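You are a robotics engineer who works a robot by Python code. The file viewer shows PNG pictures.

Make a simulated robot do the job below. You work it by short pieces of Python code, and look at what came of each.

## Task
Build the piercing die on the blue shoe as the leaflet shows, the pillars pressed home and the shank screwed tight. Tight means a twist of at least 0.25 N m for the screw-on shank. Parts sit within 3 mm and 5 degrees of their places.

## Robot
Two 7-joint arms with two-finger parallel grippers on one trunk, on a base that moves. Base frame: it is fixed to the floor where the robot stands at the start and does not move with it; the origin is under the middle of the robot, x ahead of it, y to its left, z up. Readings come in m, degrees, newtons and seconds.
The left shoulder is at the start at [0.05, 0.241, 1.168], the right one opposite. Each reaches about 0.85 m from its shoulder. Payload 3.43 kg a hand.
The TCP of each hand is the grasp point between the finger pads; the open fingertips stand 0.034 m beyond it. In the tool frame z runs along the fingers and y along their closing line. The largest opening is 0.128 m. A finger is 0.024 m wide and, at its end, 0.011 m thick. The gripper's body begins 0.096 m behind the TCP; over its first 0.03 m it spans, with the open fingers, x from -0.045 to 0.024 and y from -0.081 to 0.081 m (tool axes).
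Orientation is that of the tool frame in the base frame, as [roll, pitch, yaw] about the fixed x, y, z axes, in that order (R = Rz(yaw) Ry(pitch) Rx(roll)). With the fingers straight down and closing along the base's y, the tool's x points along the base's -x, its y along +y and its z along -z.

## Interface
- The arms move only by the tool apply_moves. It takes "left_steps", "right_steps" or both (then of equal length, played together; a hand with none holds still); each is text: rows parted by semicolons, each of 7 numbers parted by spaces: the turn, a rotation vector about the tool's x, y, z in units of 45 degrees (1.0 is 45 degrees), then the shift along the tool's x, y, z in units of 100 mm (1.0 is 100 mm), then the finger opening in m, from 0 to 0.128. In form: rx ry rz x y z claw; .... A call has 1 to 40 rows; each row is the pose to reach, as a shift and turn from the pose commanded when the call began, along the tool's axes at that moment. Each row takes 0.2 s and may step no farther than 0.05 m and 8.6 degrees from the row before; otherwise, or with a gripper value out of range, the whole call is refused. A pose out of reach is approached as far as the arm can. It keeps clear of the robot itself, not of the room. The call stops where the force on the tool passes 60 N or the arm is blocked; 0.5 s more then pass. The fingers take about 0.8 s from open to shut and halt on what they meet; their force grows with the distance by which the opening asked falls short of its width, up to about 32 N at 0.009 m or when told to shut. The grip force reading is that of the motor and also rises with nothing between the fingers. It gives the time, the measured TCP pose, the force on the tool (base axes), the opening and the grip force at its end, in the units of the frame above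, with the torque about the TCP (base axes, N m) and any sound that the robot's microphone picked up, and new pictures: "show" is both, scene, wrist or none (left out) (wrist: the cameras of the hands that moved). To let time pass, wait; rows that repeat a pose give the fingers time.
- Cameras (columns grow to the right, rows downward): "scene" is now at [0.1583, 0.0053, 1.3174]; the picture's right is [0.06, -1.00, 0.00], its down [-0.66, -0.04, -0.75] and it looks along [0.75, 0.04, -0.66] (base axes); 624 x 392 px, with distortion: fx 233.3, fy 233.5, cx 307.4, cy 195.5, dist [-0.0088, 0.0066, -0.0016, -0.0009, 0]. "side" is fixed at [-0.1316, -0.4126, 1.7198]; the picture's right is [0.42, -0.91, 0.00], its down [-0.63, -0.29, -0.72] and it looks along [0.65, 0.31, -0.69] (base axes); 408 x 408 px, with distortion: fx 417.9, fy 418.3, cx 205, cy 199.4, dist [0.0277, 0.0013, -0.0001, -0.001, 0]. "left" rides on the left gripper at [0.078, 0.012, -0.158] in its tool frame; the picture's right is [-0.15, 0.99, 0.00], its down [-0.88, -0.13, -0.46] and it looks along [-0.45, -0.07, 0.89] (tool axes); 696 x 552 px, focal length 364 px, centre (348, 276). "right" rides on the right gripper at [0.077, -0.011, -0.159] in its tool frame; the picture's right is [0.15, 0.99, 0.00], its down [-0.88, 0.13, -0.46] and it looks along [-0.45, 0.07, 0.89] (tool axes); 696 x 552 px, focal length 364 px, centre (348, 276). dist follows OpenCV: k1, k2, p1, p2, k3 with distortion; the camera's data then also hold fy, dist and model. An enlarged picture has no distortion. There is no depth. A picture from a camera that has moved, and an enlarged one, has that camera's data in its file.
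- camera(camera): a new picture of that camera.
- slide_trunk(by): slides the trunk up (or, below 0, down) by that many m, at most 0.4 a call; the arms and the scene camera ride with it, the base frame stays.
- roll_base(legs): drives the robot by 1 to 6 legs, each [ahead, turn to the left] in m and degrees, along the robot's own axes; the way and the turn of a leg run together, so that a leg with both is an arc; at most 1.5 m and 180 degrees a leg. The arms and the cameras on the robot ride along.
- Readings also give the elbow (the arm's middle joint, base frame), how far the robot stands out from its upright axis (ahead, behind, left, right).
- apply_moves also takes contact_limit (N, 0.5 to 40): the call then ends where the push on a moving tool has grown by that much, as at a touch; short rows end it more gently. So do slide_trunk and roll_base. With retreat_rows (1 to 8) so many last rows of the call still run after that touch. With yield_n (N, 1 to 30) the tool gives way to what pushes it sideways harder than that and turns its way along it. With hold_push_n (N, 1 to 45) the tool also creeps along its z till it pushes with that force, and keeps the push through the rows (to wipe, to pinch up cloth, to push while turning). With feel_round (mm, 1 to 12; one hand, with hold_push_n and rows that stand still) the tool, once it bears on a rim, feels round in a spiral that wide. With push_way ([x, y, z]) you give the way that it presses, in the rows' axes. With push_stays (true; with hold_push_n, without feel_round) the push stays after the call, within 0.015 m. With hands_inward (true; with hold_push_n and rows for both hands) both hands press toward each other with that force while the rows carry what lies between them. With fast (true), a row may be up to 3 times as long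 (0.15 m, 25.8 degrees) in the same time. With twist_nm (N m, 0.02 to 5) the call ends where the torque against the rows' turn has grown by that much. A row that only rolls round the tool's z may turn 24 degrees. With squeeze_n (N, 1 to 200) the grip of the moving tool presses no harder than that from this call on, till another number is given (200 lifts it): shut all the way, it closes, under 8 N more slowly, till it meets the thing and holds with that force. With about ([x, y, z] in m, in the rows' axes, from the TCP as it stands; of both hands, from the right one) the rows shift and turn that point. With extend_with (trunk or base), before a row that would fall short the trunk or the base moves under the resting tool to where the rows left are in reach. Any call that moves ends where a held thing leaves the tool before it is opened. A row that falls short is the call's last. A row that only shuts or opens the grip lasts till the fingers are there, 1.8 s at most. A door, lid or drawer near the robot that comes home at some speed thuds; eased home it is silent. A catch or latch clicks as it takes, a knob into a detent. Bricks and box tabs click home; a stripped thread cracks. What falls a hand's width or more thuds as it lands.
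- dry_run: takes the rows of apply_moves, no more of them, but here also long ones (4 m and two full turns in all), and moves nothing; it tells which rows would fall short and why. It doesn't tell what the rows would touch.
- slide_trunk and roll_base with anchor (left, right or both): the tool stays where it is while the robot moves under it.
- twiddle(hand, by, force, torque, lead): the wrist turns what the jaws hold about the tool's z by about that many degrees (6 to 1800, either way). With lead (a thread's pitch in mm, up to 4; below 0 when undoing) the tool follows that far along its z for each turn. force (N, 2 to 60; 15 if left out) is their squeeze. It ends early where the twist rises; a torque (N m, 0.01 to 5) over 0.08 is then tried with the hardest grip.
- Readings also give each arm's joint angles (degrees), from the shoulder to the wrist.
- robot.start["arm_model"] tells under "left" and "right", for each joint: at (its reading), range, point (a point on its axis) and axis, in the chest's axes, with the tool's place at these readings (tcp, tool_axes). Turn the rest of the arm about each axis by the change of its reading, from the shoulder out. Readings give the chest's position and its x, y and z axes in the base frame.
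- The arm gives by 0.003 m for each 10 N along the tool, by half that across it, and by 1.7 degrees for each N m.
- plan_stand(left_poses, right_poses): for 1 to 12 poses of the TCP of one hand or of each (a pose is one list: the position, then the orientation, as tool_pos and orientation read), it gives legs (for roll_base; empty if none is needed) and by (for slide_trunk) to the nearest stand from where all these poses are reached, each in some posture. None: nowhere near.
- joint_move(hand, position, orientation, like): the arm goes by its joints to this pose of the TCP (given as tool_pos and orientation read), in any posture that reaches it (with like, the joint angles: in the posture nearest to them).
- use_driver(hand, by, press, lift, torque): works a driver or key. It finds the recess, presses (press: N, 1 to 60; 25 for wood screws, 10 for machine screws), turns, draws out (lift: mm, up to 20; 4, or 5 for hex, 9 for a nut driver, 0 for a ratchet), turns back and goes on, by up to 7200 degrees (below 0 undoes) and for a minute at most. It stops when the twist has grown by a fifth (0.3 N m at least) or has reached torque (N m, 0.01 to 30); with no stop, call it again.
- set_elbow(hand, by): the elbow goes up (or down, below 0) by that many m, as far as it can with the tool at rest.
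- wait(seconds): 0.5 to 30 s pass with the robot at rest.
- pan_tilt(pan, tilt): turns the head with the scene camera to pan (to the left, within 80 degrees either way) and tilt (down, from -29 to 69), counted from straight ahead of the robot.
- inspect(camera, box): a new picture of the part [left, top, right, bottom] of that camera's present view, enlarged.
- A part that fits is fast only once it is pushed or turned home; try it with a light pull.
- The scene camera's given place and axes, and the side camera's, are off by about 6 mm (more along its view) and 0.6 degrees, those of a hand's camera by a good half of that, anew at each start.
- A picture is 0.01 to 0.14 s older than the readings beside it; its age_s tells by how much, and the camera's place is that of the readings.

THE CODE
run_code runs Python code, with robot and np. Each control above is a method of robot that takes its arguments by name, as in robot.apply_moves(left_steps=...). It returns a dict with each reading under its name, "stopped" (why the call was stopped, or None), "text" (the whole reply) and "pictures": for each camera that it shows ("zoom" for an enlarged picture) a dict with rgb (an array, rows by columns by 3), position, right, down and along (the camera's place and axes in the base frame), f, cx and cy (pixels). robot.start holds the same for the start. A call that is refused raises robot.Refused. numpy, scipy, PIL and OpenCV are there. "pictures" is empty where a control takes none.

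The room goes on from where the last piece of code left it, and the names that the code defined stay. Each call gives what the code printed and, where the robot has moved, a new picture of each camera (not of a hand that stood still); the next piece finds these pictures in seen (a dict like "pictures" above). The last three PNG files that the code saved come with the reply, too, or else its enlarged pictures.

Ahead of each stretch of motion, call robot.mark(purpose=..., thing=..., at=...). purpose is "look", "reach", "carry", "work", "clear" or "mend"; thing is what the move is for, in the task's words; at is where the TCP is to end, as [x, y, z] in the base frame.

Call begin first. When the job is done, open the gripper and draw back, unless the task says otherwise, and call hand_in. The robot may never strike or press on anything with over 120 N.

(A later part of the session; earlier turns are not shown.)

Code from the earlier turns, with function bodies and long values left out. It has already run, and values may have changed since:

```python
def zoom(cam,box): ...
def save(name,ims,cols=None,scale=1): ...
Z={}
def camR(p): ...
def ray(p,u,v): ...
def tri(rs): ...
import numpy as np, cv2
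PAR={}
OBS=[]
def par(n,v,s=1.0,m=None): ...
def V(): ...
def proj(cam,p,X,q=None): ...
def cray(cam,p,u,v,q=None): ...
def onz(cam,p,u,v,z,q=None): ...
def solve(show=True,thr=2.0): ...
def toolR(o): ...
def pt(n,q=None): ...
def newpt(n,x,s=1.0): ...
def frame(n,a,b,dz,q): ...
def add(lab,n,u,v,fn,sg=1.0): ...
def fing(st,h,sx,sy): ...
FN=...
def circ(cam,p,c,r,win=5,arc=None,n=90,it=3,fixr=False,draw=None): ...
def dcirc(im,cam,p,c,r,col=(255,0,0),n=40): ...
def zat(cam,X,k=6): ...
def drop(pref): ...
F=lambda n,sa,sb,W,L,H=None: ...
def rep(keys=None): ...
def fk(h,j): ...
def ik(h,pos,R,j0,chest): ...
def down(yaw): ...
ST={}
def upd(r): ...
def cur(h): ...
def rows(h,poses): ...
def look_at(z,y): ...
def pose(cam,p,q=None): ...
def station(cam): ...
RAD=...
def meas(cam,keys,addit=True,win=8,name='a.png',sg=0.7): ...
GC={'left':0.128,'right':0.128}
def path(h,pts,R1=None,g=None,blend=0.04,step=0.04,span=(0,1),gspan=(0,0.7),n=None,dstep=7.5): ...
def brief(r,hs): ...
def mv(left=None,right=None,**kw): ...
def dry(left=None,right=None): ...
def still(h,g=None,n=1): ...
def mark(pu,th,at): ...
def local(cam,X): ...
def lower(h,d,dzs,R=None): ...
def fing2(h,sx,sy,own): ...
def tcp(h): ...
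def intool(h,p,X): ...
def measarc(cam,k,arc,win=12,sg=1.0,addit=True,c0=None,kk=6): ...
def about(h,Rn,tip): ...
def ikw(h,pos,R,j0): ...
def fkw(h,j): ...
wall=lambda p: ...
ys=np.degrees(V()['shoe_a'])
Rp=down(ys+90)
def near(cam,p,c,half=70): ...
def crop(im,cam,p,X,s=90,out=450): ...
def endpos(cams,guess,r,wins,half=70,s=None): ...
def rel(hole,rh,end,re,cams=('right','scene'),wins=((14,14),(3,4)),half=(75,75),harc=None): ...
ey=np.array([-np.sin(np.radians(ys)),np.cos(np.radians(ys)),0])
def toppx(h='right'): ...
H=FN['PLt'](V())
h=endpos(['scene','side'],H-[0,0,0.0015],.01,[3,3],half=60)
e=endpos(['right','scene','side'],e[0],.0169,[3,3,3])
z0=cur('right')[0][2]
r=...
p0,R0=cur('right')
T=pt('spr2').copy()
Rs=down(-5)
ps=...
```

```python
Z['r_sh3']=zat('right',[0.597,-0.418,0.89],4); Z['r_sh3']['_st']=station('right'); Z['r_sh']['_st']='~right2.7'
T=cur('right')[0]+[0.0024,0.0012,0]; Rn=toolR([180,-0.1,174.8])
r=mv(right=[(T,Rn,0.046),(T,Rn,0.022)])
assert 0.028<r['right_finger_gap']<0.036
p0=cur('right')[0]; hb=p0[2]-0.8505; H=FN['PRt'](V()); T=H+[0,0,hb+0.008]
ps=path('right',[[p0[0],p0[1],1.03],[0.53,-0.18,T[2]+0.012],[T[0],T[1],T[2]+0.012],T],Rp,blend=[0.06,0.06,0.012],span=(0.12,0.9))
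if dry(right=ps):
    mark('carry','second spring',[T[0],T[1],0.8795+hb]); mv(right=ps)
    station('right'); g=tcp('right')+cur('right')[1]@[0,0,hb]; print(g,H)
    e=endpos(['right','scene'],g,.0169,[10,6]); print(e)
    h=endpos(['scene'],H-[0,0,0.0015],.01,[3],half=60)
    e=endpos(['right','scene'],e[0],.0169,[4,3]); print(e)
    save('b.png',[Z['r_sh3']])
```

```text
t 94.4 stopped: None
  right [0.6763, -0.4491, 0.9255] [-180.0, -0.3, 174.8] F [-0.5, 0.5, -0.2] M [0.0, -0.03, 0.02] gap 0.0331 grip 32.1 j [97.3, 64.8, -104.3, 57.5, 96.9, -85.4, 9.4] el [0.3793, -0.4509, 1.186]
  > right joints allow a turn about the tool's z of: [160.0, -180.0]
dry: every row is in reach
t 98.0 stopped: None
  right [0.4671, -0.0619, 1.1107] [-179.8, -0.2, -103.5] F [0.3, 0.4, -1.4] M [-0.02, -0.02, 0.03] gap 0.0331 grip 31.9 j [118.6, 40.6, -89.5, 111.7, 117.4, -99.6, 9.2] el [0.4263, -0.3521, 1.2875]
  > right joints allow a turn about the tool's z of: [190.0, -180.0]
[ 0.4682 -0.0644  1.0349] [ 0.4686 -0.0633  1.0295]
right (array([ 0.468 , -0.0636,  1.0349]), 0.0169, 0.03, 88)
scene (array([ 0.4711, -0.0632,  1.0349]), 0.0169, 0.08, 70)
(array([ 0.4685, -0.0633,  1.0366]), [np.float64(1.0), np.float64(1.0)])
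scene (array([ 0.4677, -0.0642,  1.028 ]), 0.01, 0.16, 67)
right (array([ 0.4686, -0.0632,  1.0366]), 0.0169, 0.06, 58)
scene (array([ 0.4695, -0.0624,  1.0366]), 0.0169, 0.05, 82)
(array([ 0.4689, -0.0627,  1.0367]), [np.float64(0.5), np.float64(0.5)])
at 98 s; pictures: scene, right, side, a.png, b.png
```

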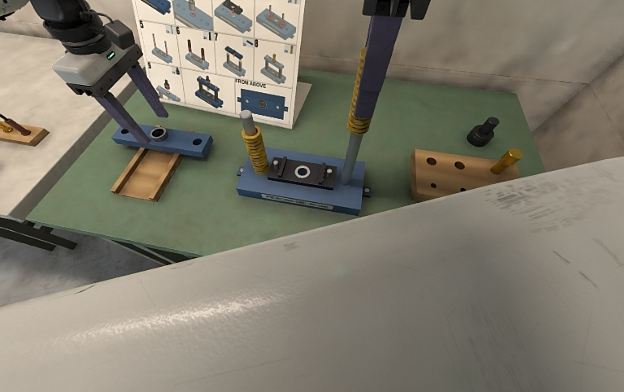

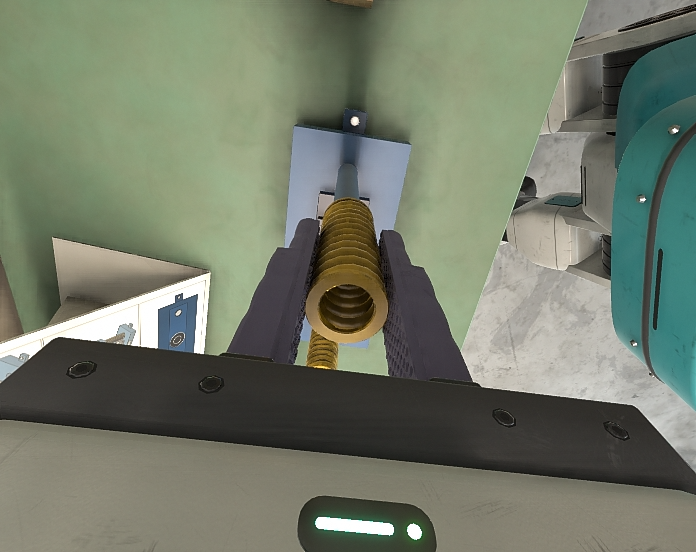

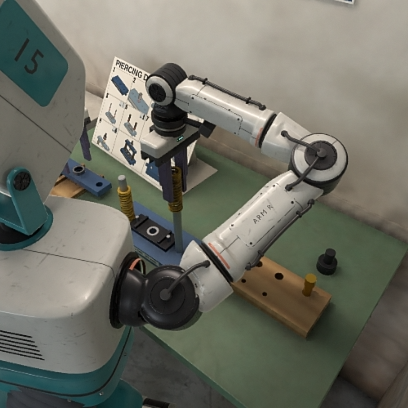

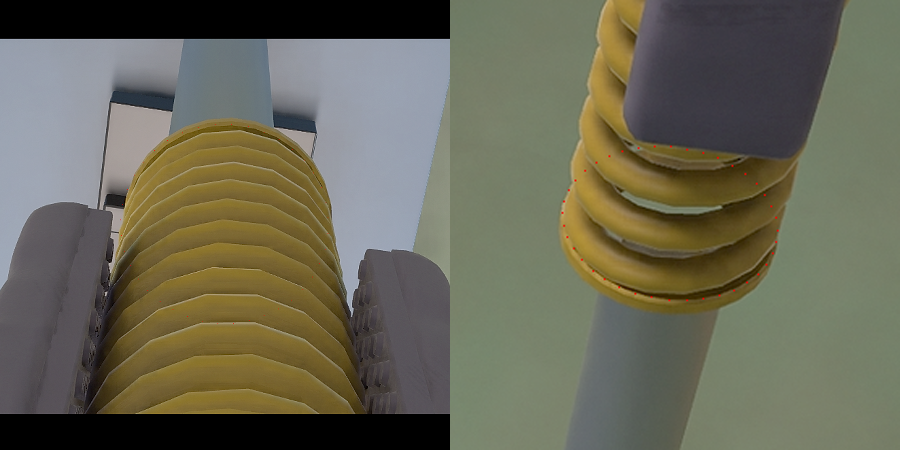

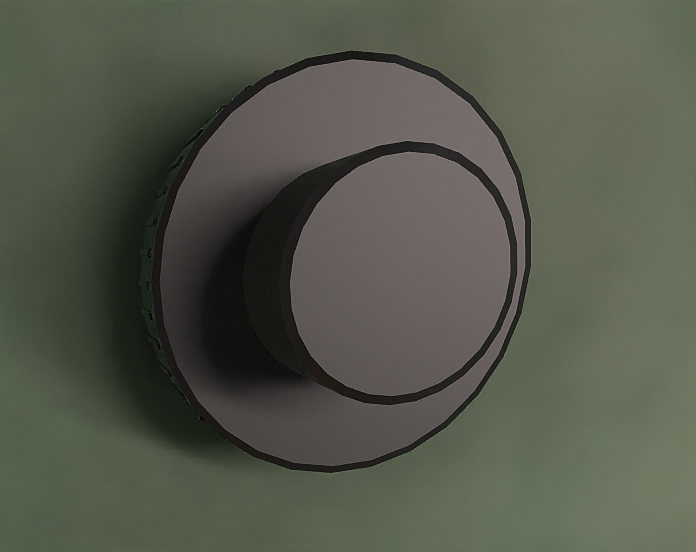

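```python
z0=cur('right')[0][2]
r=mv(right=lower('right',[0.0009,-0.0007],[0.002,0.005,0.008,0.012,0.017,0.022]),contact_limit=8)
if not r['stopped'] and np.abs(r['right_ft_force'][:2]).max()<4:
    rem=0.1555-0.022
    r=mv(right=lower('right',[0,0],[0.008,0.025,0.047,0.07,0.092,0.109,0.121,0.128,0.132,rem,rem+0.001]))
print(z0-cur('right')[0][2])
```

```text
t 99.6 stopped: None
  right [0.4682, -0.0632, 1.0889] [-179.8, -0.2, -103.6] F [-0.8, -0.6, -2.8] M [-0.04, 0.0, -0.01] gap 0.0331 grip 32.2 j [116.3, 41.6, -90.5, 113.8, 114.9, -97.5, 9.5] el [0.4282, -0.3543, 1.2785]
  > right joints allow a turn about the tool's z of: [190.0, -180.0]
t 101.9 stopped: None
  right [0.469, -0.0635, 0.9546] [-179.8, -0.1, -103.5] F [-0.3, 0.6, 0.7] M [-0.01, 0.05, 0.02] gap 0.0331 grip 32.0 j [103.0, 43.3, -100.2, 121.6, 97.4, -84.2, 12.8] el [0.4464, -0.3616, 1.222]
  > right joints allow a turn about the tool's z of: [160.0, -180.0]
0.15610000000000002
at 102 s; pictures: scene, right, side
```

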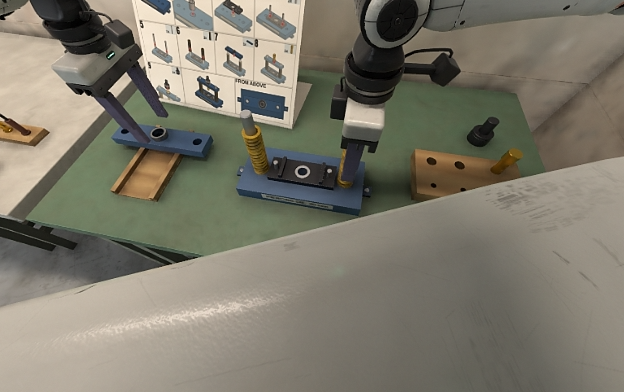

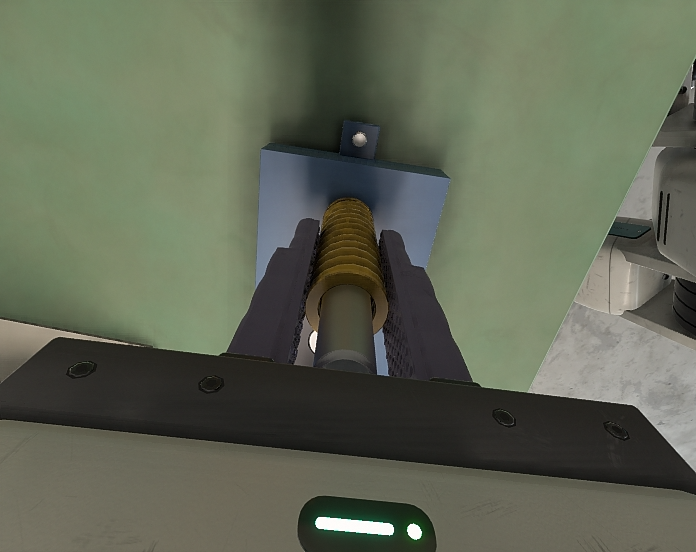

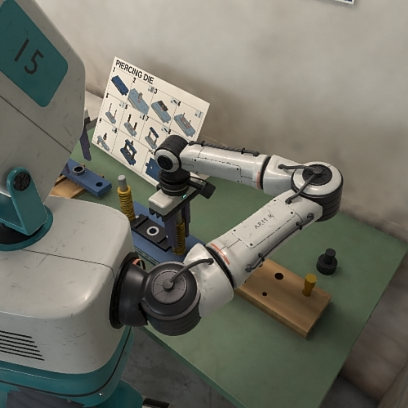

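```python
p0,R0=cur('right'); T=pt('punch').copy(); T[2]=0.985
GC['right']=0.054
ps=[(p0+[0,0,0.001],R0,0.054)]+path('right',[p0-0.08*ey+[0,0,.025],T+0.05*ey+[0,0,0.01],T],Rp,0.046,blend=[0.04,0.04],gspan=(0.4,1))
if dry(right=ps):
    mark('clear','second spring',T); mv(right=ps)
    meas('right',['punch'],win=6,name=None)
    RAD['topC']=0.0137; RAD['topL']=RAD['topR']=0.0105
    meas('left',['topR','topC','topL'],win=12); sd=solve(thr=2.5); rep(['tp','tC','tH','punch','shoe']); print(pt('tp')-tcp('left'),ST['left_orientation'],np.degrees(V()['tp_a'])-90)
    a=zat('scene',pt('punch')-[0,0,.02],6); im=a['rgb'].copy()
    for dz in (0.001,0.024,): dcirc(im,'scene',a,pt('punch')-[0,0,dz],.013)
    save('b.png',[crop(im,'scene',a,pt('punch')-[0,0,.02],110,600)])
```

```text
dry: every row is in reach
t 105.2 stopped: None
  right [0.4792, -0.3925, 0.984] [180.0, 0.4, -103.9] F [-0.1, 0.2, 0.1] M [-0.02, 0.02, -0.01] gap 0.0462 grip 0.0 j [112.2, 98.9, -100.2, 116.0, 92.6, -101.8, -46.1] el [0.2152, -0.5247, 1.1569]
  > right joints allow a turn about the tool's z of: [210.0, -120.0]
right punch [0.1  0.11] (0.01246, 0.09, 60)
left topR [ 0.35 -0.14] (0.01067, 0.06, 88)
left topC [0.46 0.25] (0.01383, 0.03, 90)
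left topL [0.28 0.2 ] (0.0105, 0.04, 90)
cost 66.52501328186138 201
shoe_x 490.2 (0.3) | shoe_y 26.3 (0.3) | shoe_z 879.5 (0.8) | shoe_a -236.9 (0.8) | punch_x 481.0 (0.4) | punch_y -393.8 (0.5) | punch_z 935.6 (1.2) | tp_x 611.5 (0.4) | tp_y 357.6 (0.4) | tp_z 885.6 (0.8) | tp_a -237.8 (0.9) | tH 19.1 (0.4) | tC 11.9 (0.2) | 
[ 0.001  -0.     -0.0613] [179.8, 0.2, -103.6] -103.62424724029596
at 105 s; pictures: scene, right, side, a.png, b.png
```

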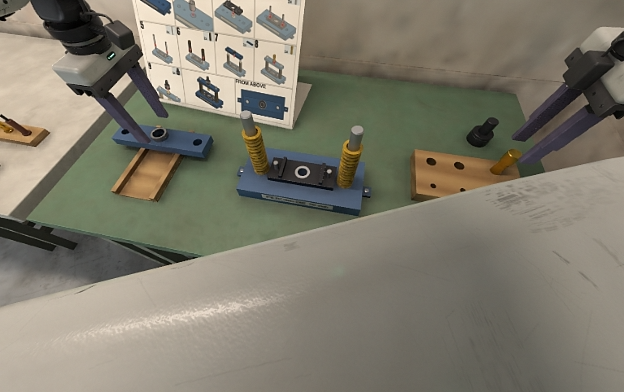

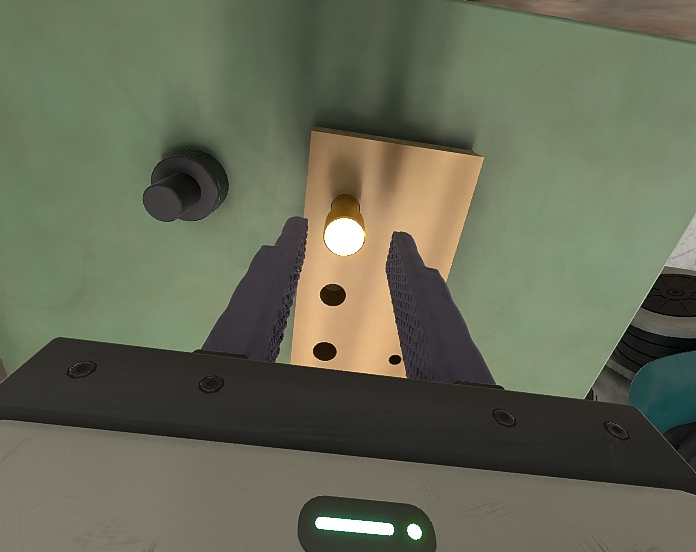

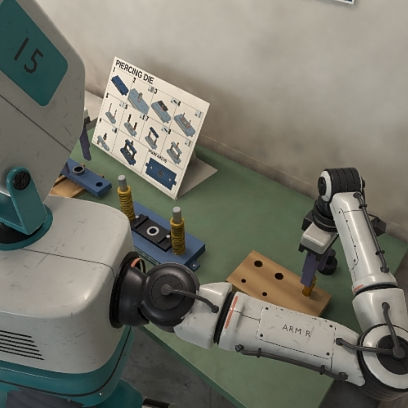

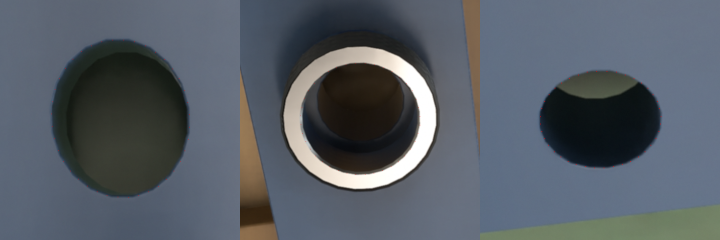

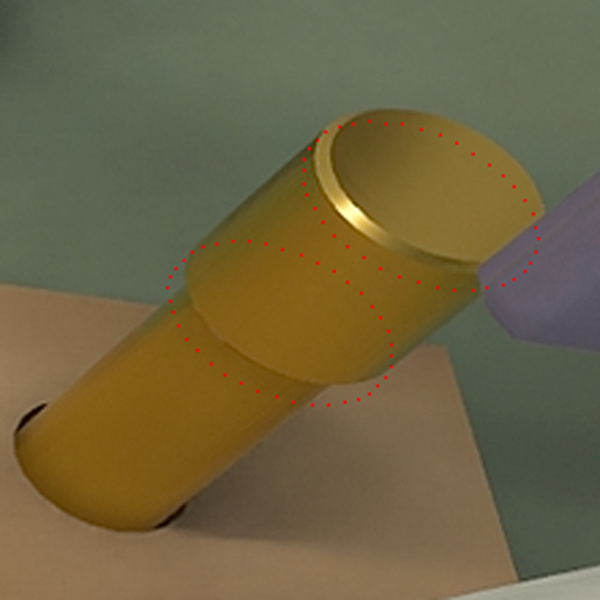

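```python
T=cur('left')[0]+[0.001,0,-0.0493]; Rn=toolR([179.9,0.1,-103.62])
mark('reach','blue top plate',T)
ps=path('left',[T],Rn,0.068,step=0.02); ps+=[(ps[-1][0],Rn,0.042)]
r=mv(left=ps)
o=meas('left',['topR','topC'],win=14,addit=False)
IT={k:intool('left',o[k][1],o[k][0][0]) for k in ('topC','topR')}; print(IT); Rg=cur('left')[1]
```

```text
t 107.3 stopped: None
  left [0.6114, 0.3565, 0.8972] [179.8, 0.2, -103.6] F [-0.9, -0.3, -0.3] M [-0.03, -0.07, -0.03] gap 0.0536 grip 32.0 j [89.9, 27.1, -97.9, 58.7, -86.0, 83.4, -84.6] el [0.3242, 0.4378, 1.1666]
  > left joints allow a turn about the tool's z of: [80.0, -260.0]
left topR [0.64 0.03] (0.01064, 0.06, 90)
left topC [0.71 0.02] (0.01378, 0.03, 90)
{'topC': array([-0.0001, -0.0001, -0.0006]), 'topR': array([ 0.0921, -0.0001,  0.0109])}
at 107 s; pictures: scene, left, side, a.png
```

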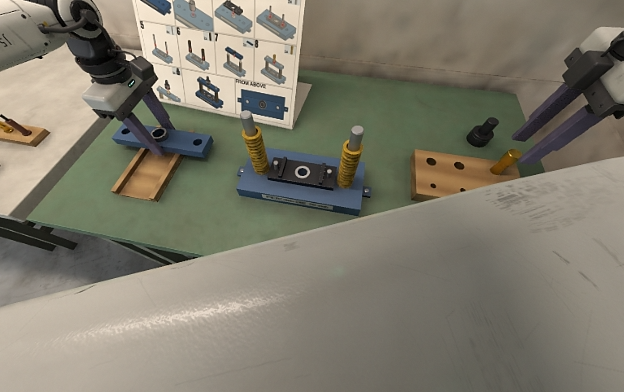

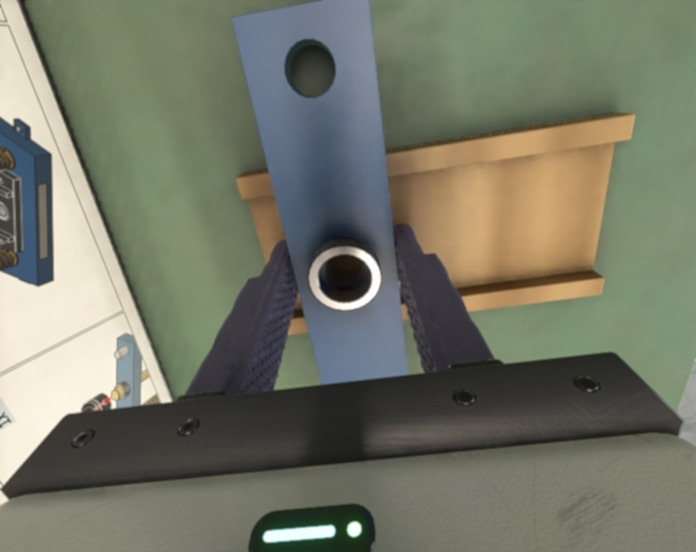

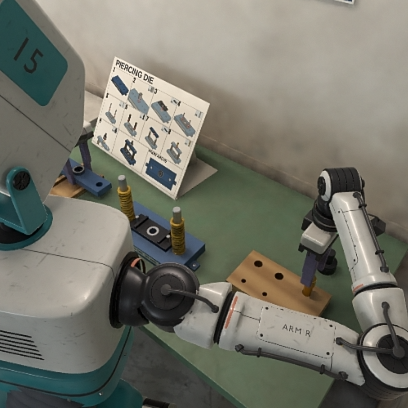

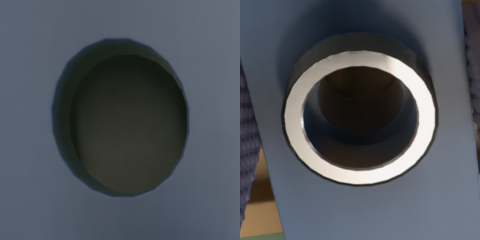

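```python
p0=cur('left')[0]; s=pt('shoe'); T=np.array([s[0]+0.0005,s[1]-0.0003,1.075])
ps=path('left',[[p0[0],p0[1],0.97],[0.575,0.31,1.098],[T[0],T[1],1.098],T],toolR([179.8,0.2,ys-90]),blend=[0.04,0.06,0.02],step=0.032)
if dry(left=ps):
    mark('carry','blue top plate',[T[0],T[1],1.019]); mv(left=ps)
    station('left'); t=tcp('left'); R=cur('left')[1]; print(t)
    gR=t+R@IT['topR']; gL=t+R@(IT['topR']*[-1,1,1]+[0,0,0.0006]); gC=t+R@IT['topC']; print(gR,gL,FN['PRt'](V()),FN['PLt'](V()))
    A=[('left',gR),('scene',gR),('scene',gL),('side',gR),('side',gL)]; ims=[]
    for c,g in A:
        a=zat(c,g,6); im=a['rgb'].copy(); print(c,circ(c,a,g,.0106,10 if c=='left' else 6,draw=im)); ims.append(crop(im,c,a,g,220 if c=='left' else 80,450))
    save('a.png',ims,3)
```

```text
dry: every row is in reach
t 111.9 stopped: None
  left [0.491, 0.029, 1.0746] [179.6, 0.1, -103.7] F [-0.3, -0.4, -17.7] M [-0.03, 0.03, 0.0] gap 0.0536 grip 32.3 j [110.0, -0.1, -88.2, 78.7, -70.5, 95.8, -35.9] el [0.3627, 0.2963, 1.2759]
  > left joints allow a turn about the tool's z of: [140.0, -230.0]
[0.4908 0.0286 1.0752]
[ 0.469  -0.0608  1.0641] [0.5126 0.1182 1.0638] [ 0.4686 -0.0633  1.0295] [0.5119 0.1158 1.0295]
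left (array([ 0.4692, -0.061 ,  1.0641]), 0.01066, 0.06, 86)
scene (array([ 0.4698, -0.0619,  1.0641]), 0.01043, 0.08, 90)
scene (array([0.5137, 0.1175, 1.0638]), 0.01044, 0.08, 90)
side (array([ 0.4693, -0.0615,  1.0641]), 0.01043, 0.11, 90)
side (array([0.5132, 0.1178, 1.0638]), 0.0104, 0.12, 90)
at 112 s; pictures: scene, left, side, a.png
```

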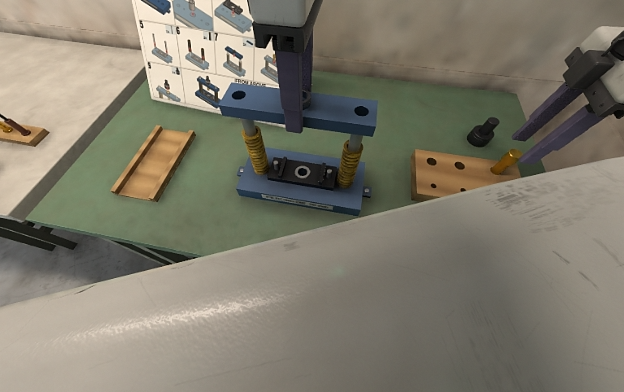

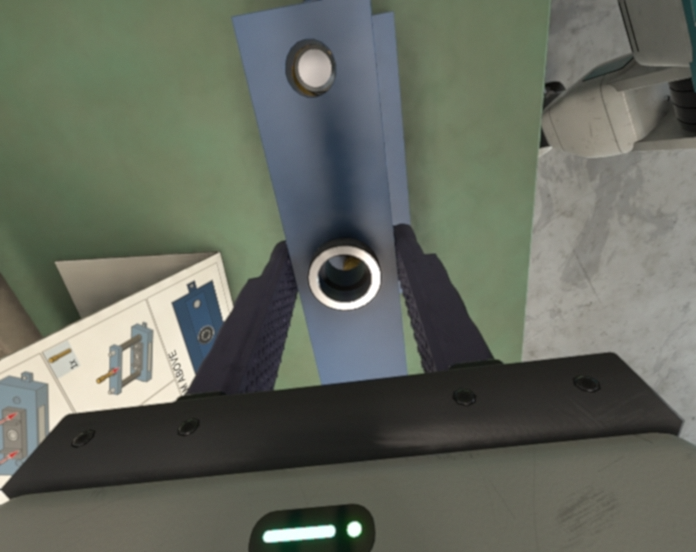

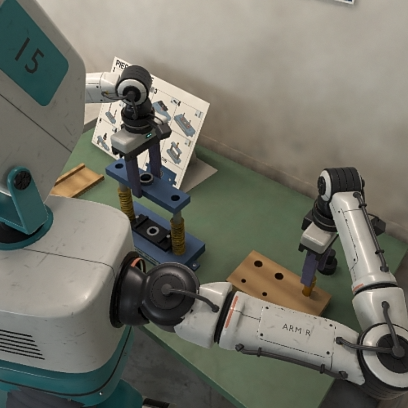

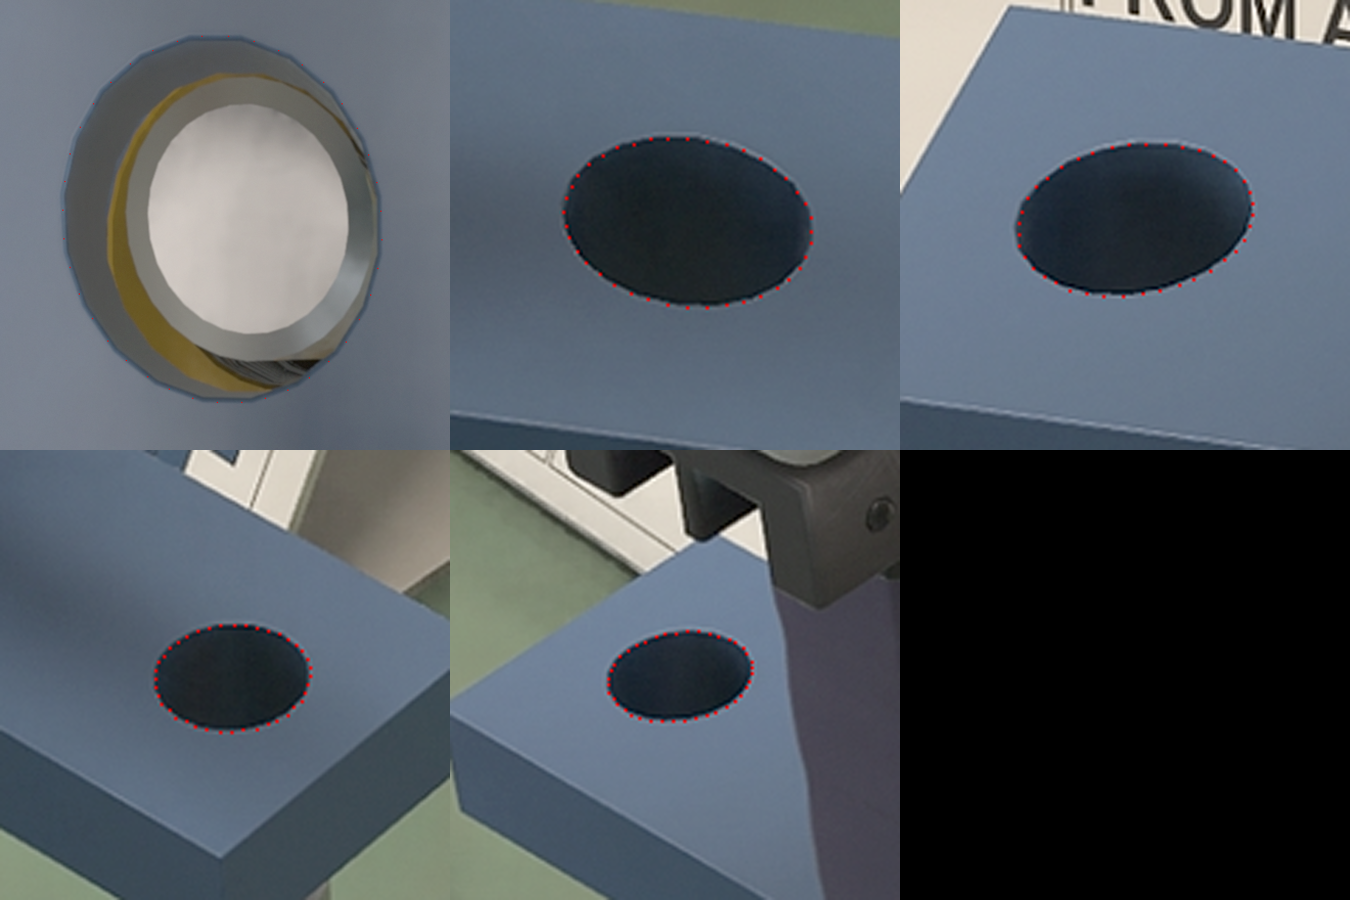

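```python
a=zat('left',gR,6); im=a['rgb'].copy(); c=FN['PRt'](V())
o1=circ('left',a,c,.008,12,draw=im); o2=circ('left',a,gR,.0106,10,draw=im); print(o1,o2,(o1[0]-o2[0])*1000)
print('scene pillars',FN['PLt'](V())+[.00122,-.00017,0],FN['PRt'](V())+[.00097,-.00039,0])
save('a.png',[crop(im,'left',a,gR,220,450)])
```

```text
(array([ 0.4692, -0.063 ,  1.0295]), 0.008, 0.02, 90) (array([ 0.4692, -0.061 ,  1.0641]), 0.01065, 0.07, 87) [  0.0086  -2.0206 -34.534 ]
scene pillars [0.5131 0.1157 1.0295] [ 0.4696 -0.0637  1.0295]
at 112 s; pictures: a.png
```

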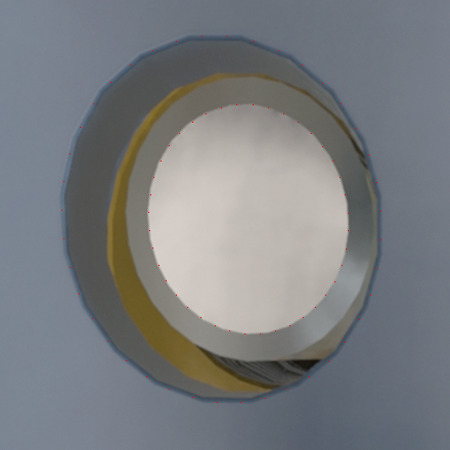

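```python
z0=cur('left')[0][2]; Rn=toolR([179.7,0.12,-103.6])
r=mv(left=lower('left',[-0.0002,-0.002],[0.004,0.008,0.012,0.015,0.018,0.021,0.026,0.031,0.036,0.041,0.046,0.051,0.054,0.057,0.060,0.063],Rn),contact_limit=15)
print(z0-cur('left')[0][2])
```

```text
t 115.8 stopped: stopped in row 16 (left hand): the force on the tool changed by as much as was asked; the commanded pose now lies on the row's line, as far along as the tool got
  left [0.4912, 0.0251, 1.0205] [180.0, 0.2, -103.7] F [0.7, 0.8, -13.0] M [0.0, -0.06, -0.05] gap 0.0536 grip 32.1 j [105.2, 0.3, -91.8, 82.7, -74.8, 90.5, -33.7] el [0.3669, 0.3019, 1.2497]
  > left joints allow a turn about the tool's z of: [140.0, -230.0]
  > stopped in row 16 (left hand): the force on the tool changed by as much as was asked; the commanded pose now lies on the row's line, as far along as the tool got
0.05410000000000004
at 116 s; pictures: scene, left, side
```

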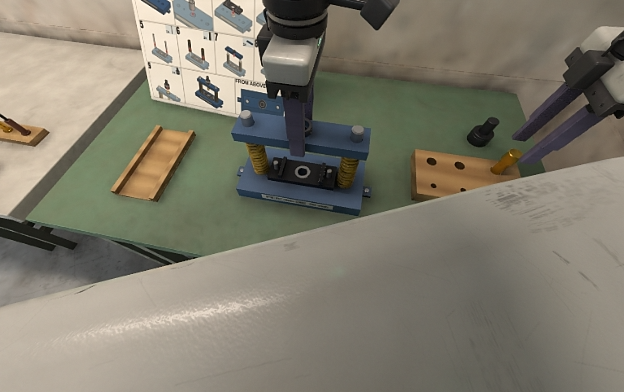

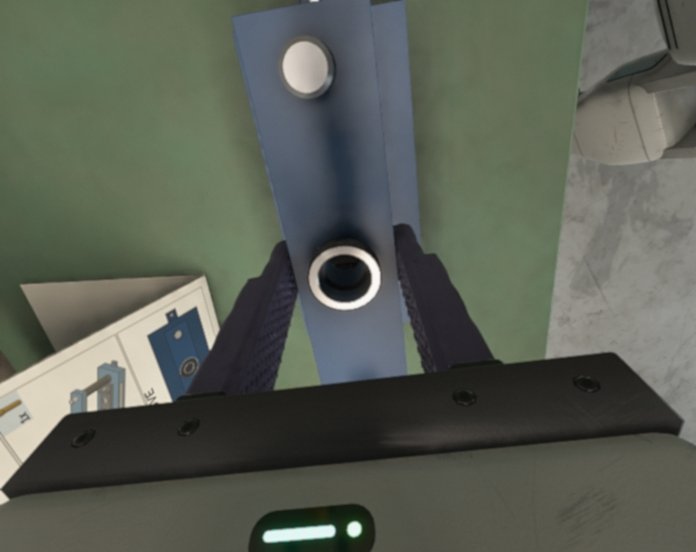

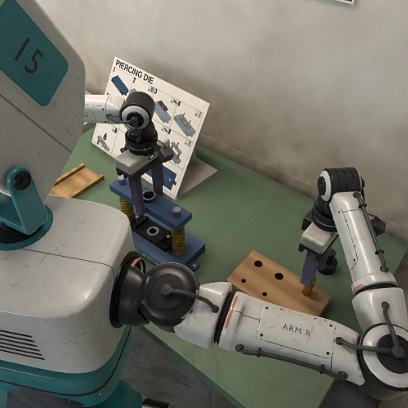

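```python
r=mv(left=lower('left',[0,0],[0.003,0.0055,0.0055]))
print(z0-cur('left')[0][2])
save('a.png',[zat('side',pt('shoe')+[0,0,0.1],3.6)],scale=2)
```

```text
t 116.5 stopped: None
  left [0.4911, 0.0252, 1.0205] [180.0, 0.2, -103.7] F [0.9, 3.6, -3.4] M [0.11, 0.17, -0.04] gap 0.0536 grip 32.0 j [105.1, 0.3, -91.8, 82.6, -74.9, 90.5, -33.8] el [0.3712, 0.2983, 1.2511]
  > left joints allow a turn about the tool's z of: [140.0, -220.0]
0.05410000000000004
at 117 s; pictures: scene, side, a.png
```

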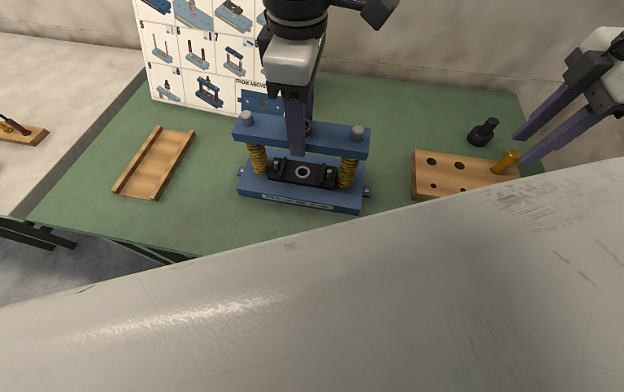

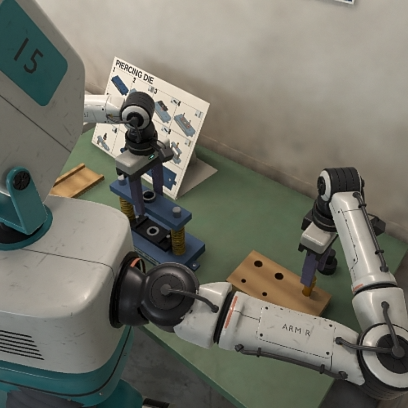

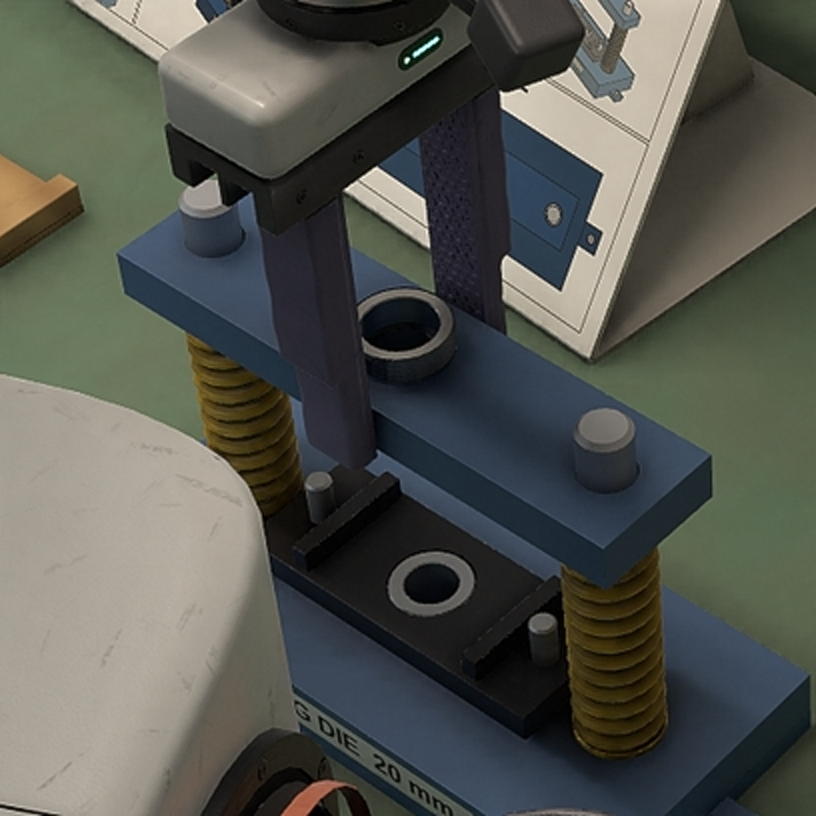

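```python
OBS[:]=[x for x in OBS if x[0] not in('punch@105.2',) and not (x[0].startswith('punch@') and x[5]==3.0)]
PAR['punch_z'][0]=0.9375
i1=measarc('scene','punch',(0,356),3,c0=[0.0003,-0.0003,0]); i2=measarc('right','punch',(0,356),5)
sd=solve(thr=2.5); rep(['punch']); d=pt('punch')+[0,0,0.022]-tcp('right'); print(d); save('a.png',[i1,i2])
p0,R0=cur('left'); GC['left']=0.08
PK=[0.46,0.38,1.09]
pl=[(p0+[0,0,0.002],R0,0.08)]+path('left',[p0+[0,0,0.075],PK],R0,0.08,blend=0.035)
Rn=toolR([180,0.1,-103.8]); pr=path('right',[cur('right')[0]+d],Rn,0.040,n=len(pl)-1); pr+=[(pr[-1][0],Rn,0.015)]
if np.abs(d[:2]).max()<0.004 and dry(left=pl,right=pr):
    mark('reach','punch',cur('right')[0]+d); mv(left=pl,right=pr)
    FN['col']=lambda q:frame('shoe',0,0,0.142,q); RAD['col']=0.0134
    meas('scene',['col','PLt','PRt'],win=5,addit=False,name='b.png');
```

```text
punch [ 0.3927 -0.357 ] (0.012, 0.23, 82)
punch [ 0.0854 -0.0278] (0.012, 0.07, 61)
cost 66.4353038373676 199
punch_x 481.1 (0.4) | punch_y -393.9 (0.6) | punch_z 937.7 (1.4) | 
[ 0.0022  0.0004 -0.0239]
dry: every row is in reach
t 120.2 stopped: None
  left [0.4591, 0.3802, 1.0849] [180.0, 0.2, -103.7] F [0.1, 0.9, -0.4] M [-0.02, 0.02, -0.01] gap 0.0798 grip 0.1 j [107.9, 52.9, -86.7, 97.2, -76.9, 106.0, -69.4] el [0.2121, 0.5247, 1.2347]
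  right [0.4811, -0.3922, 0.9607] [179.8, 0.4, -103.8] F [0.1, 0.1, 0.4] M [-0.02, -0.02, 0.02] gap 0.0248 grip 31.0 j [109.4, 99.1, -102.3, 116.2, 90.7, -97.5, -46.3] el [0.2144, -0.5261, 1.1567]
  > left joints allow a turn about the tool's z of: [100.0, -240.0]
  > right joints allow a turn about the tool's z of: [210.0, -120.0]
scene col [ 0.18 -0.84] (0.01336, 0.09, 90)
scene PLt [ 1.16 -0.22] (0.00804, 0.08, 83)
scene PRt [ 0.96 -0.45] (0.00801, 0.07, 90)
at 120 s; pictures: scene, right, left, side, a.png, b.png
```

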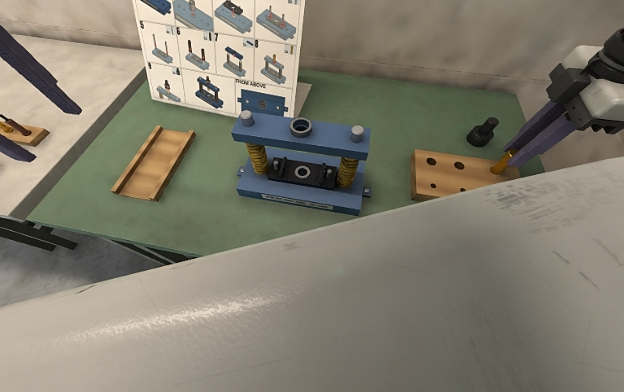

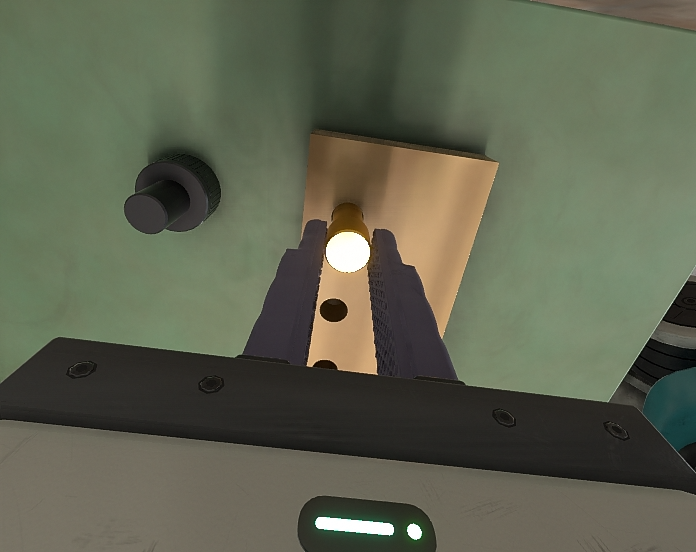

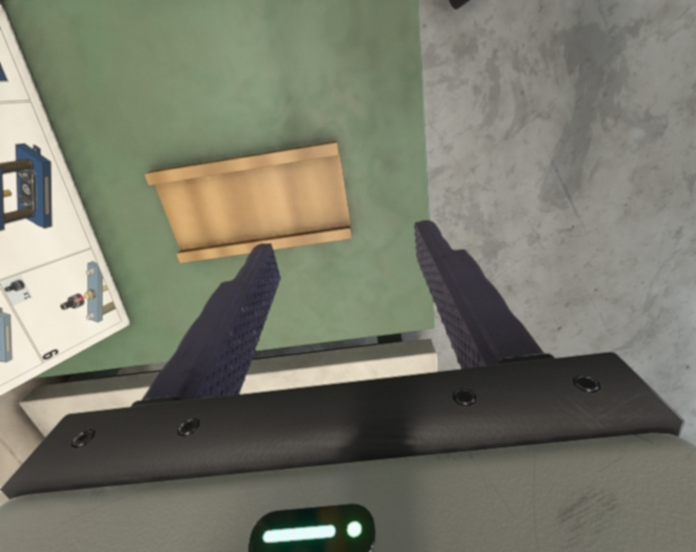

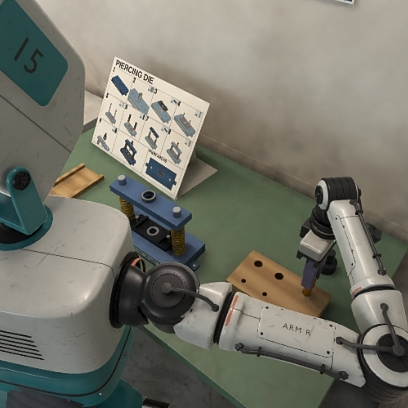

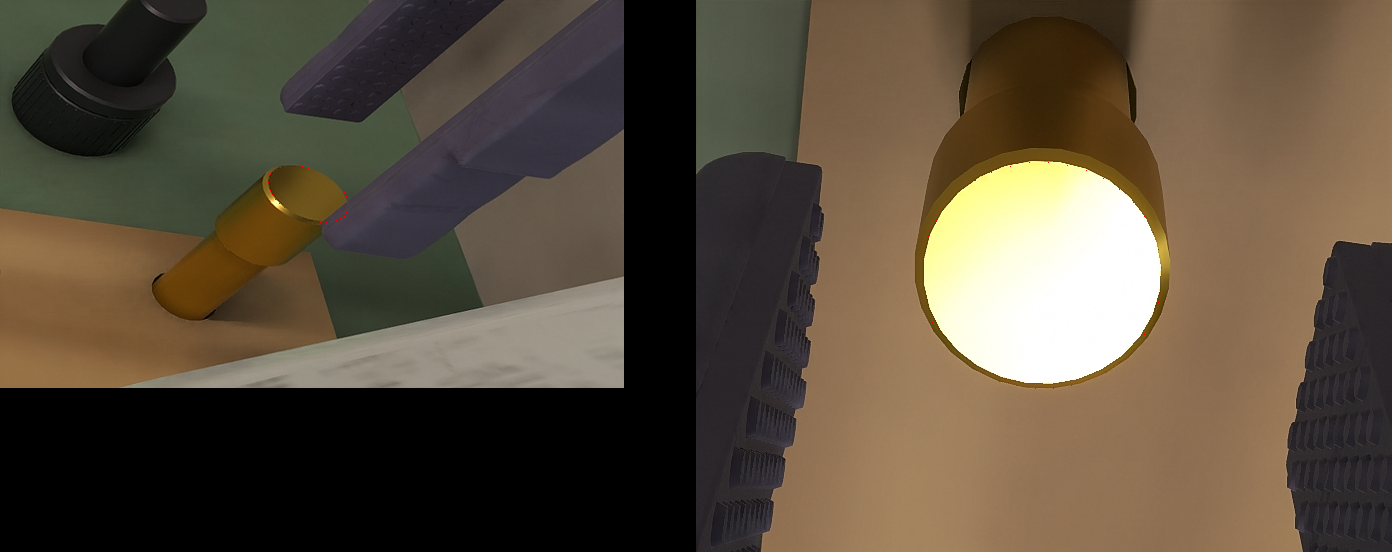

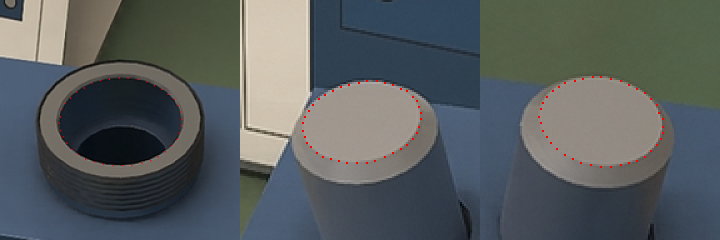

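```python
p0,Rg=cur('right'); hb=p0[2]-0.854; H=FN['col'](V())+[0,-0.0005,0]; T=H+[0,0,hb+0.006]
ps=path('right',[[p0[0],p0[1],1.03],[0.52,-0.10,T[2]+0.012],[T[0],T[1],T[2]+0.012],T],toolR([179.9,0.3,-103.8]),blend=[0.035,0.05,0.012])
if dry(right=ps):
    mark('carry','punch',[T[0],T[1],1.056]); mv(right=ps)
    station('right'); g=tcp('right')+cur('right')[1]@[0,0,hb]; print(g,H)
    A=[zat(c,H,6 if c!='side' else 10) for c in ('right','scene','side')]; ims=[]
    for c,a in zip(('right','scene','side'),A):
        im=a['rgb'].copy(); dcirc(im,c,a,g,.01,(255,0,0),60); dcirc(im,c,a,H,.0135,(0,255,0),60); ims.append(crop(im,c,a,H,170 if c=='right' else 110,500))
    save('a.png',ims)
```

```text
dry: every row is in reach
t 123.6 stopped: None
  right [0.4912, 0.0259, 1.1287] [-179.9, -0.2, -104.0] F [0.0, 0.6, -2.8] M [-0.01, -0.01, -0.03] gap 0.0248 grip 31.2 j [118.5, 23.7, -90.0, 94.2, 117.1, -99.2, 9.0] el [0.4493, -0.2631, 1.3064]
  > right joints allow a turn about the tool's z of: [190.0, -180.0]
[0.4902 0.0231 1.022 ] [0.4902 0.0258 1.0215]
at 124 s; pictures: scene, right, side, a.png
```

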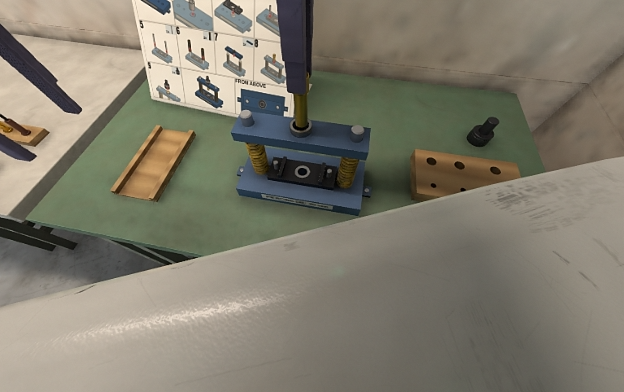

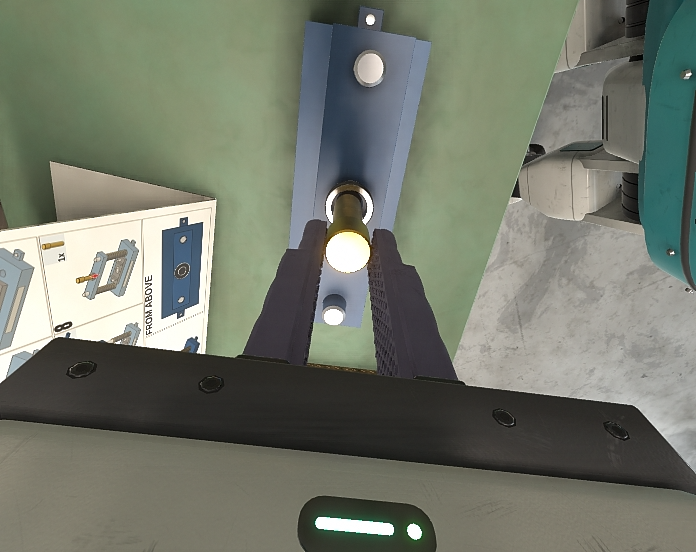

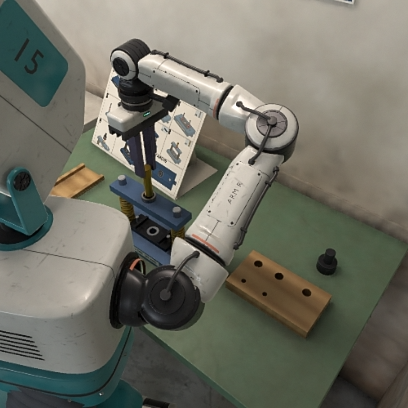

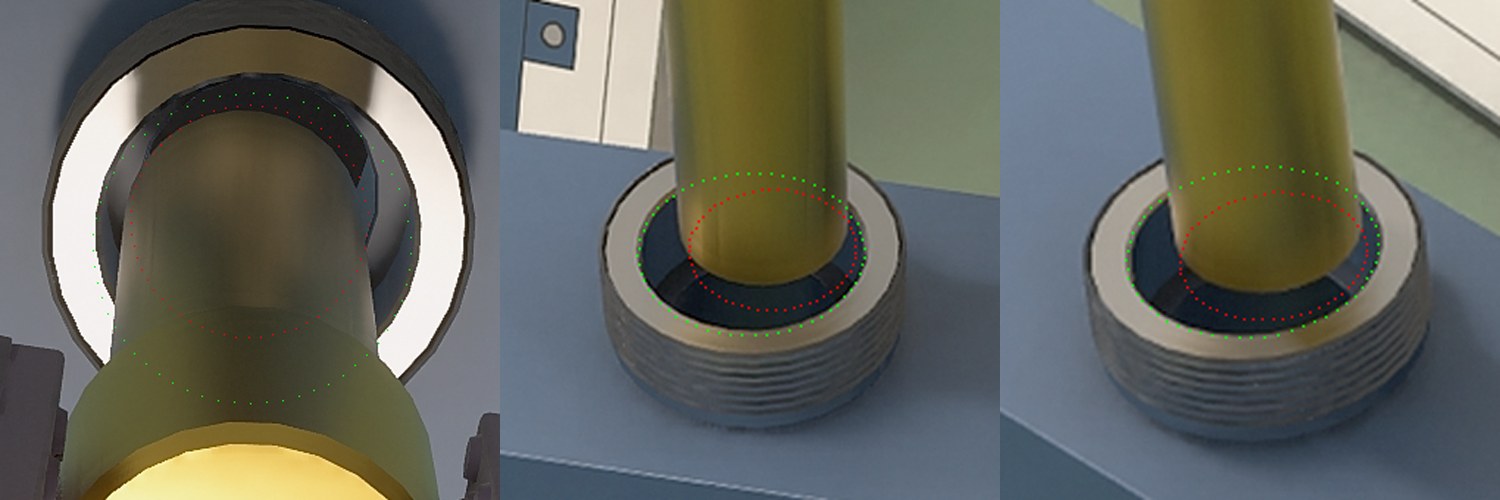

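```python
meas('right',['PRt','PLt'],win=20,name='b.png'); sd=solve(thr=2.5); print(tcp('right'))
x=rel(H,(.0137,.0134),np.array([0.4912,0.0250,1.0252]),.010,wins=((8,8),(3,3)))
a=zat('right',tcp('right')-[0,0,.023],6); a['_st']=station('right'); print('head',circ('right',a,tcp('right')-[0,0,.0228],.012,12))
```

```text
right PRt [-0.81 -1.09] (0.00799, 0.02, 90)
right PLt [-0.4  -1.71] (0.00798, 0.03, 90)
cost 69.49397453992474 201
[0.4906 0.0246 1.1293]
right end (array([0.4911, 0.0241, 1.0252]), 0.01, 0.03, 90) hole (array([0.49  , 0.0256, 1.0215]), 0.0137, 0.03, 90)
scene end (array([0.4907, 0.024 , 1.0252]), 0.01, 0.07, 90) hole (array([0.4905, 0.0254, 1.0215]), 0.0134, 0.09, 90)
offset mm [ 1.1138 -1.3474] end z 1.0244206060563217 res [-0.011  -0.0387  0.011   0.0387]
head (array([0.4906, 0.0255, 1.1065]), 0.01183, 0.03, 90)
at 124 s; pictures: b.png, a.png
```

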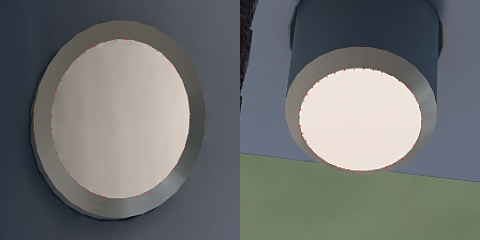

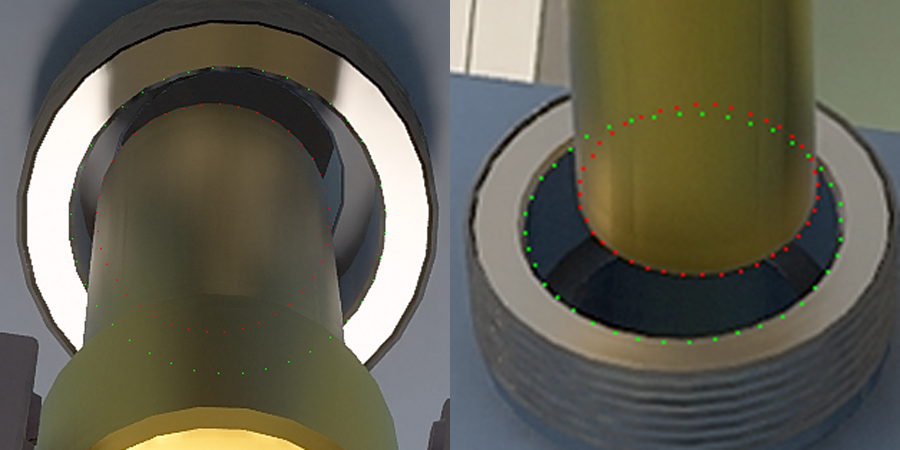

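```python
z0=cur('right')[0][2]; Rn=toolR([179.85,0.3,-104.0]); d=about('right',Rn,[0,0,0.105])+[-0.0011,0.00135,0]; print(d)
r=mv(right=lower('right',d,[0.001,0.004],Rn))
meas('right',['PRt','PLt'],win=20,name=None); sd=solve(thr=2.5); t=tcp('right'); print(t)
x=rel(H,(.0137,.0134),np.array([0.4902,0.0256,t[2]-0.1049]),.010,wins=((8,12),(2,3)),half=(75,60))
```

```text
[-0.0009  0.0004 -0.    ]
t 124.3 stopped: None
  right [0.4894, 0.0255, 1.1266] [179.9, 0.4, -103.9] F [-0.4, -0.3, -2.4] M [0.01, 0.02, 0.01] gap 0.0248 grip 31.3 j [118.1, 24.1, -89.9, 95.0, 116.8, -98.5, 9.2] el [0.4499, -0.2677, 1.3075]
  > right joints allow a turn about the tool's z of: [190.0, -180.0]
right PRt [ 0.23 -0.62] (0.00798, 0.02, 90)
right PLt [ 0.05 -1.63] (0.00796, 0.03, 90)
cost 70.94288520670027 203
[0.4901 0.0259 1.1262]
right end (array([0.4905, 0.0259, 1.0213]), 0.01, 0.03, 90) hole (array([0.4901, 0.0256, 1.0215]), 0.0137, 0.03, 90)
scene end (array([0.4907, 0.0257, 1.0213]), 0.01, 0.0, 90) hole (array([0.4904, 0.0253, 1.0215]), 0.0134, 0.09, 90)
offset mm [0.4671 0.3965] end z 1.0211588875903481 res [-0.0026 -0.0089  0.0026  0.0089]
at 124 s; pictures: scene, right, side, a.png
```

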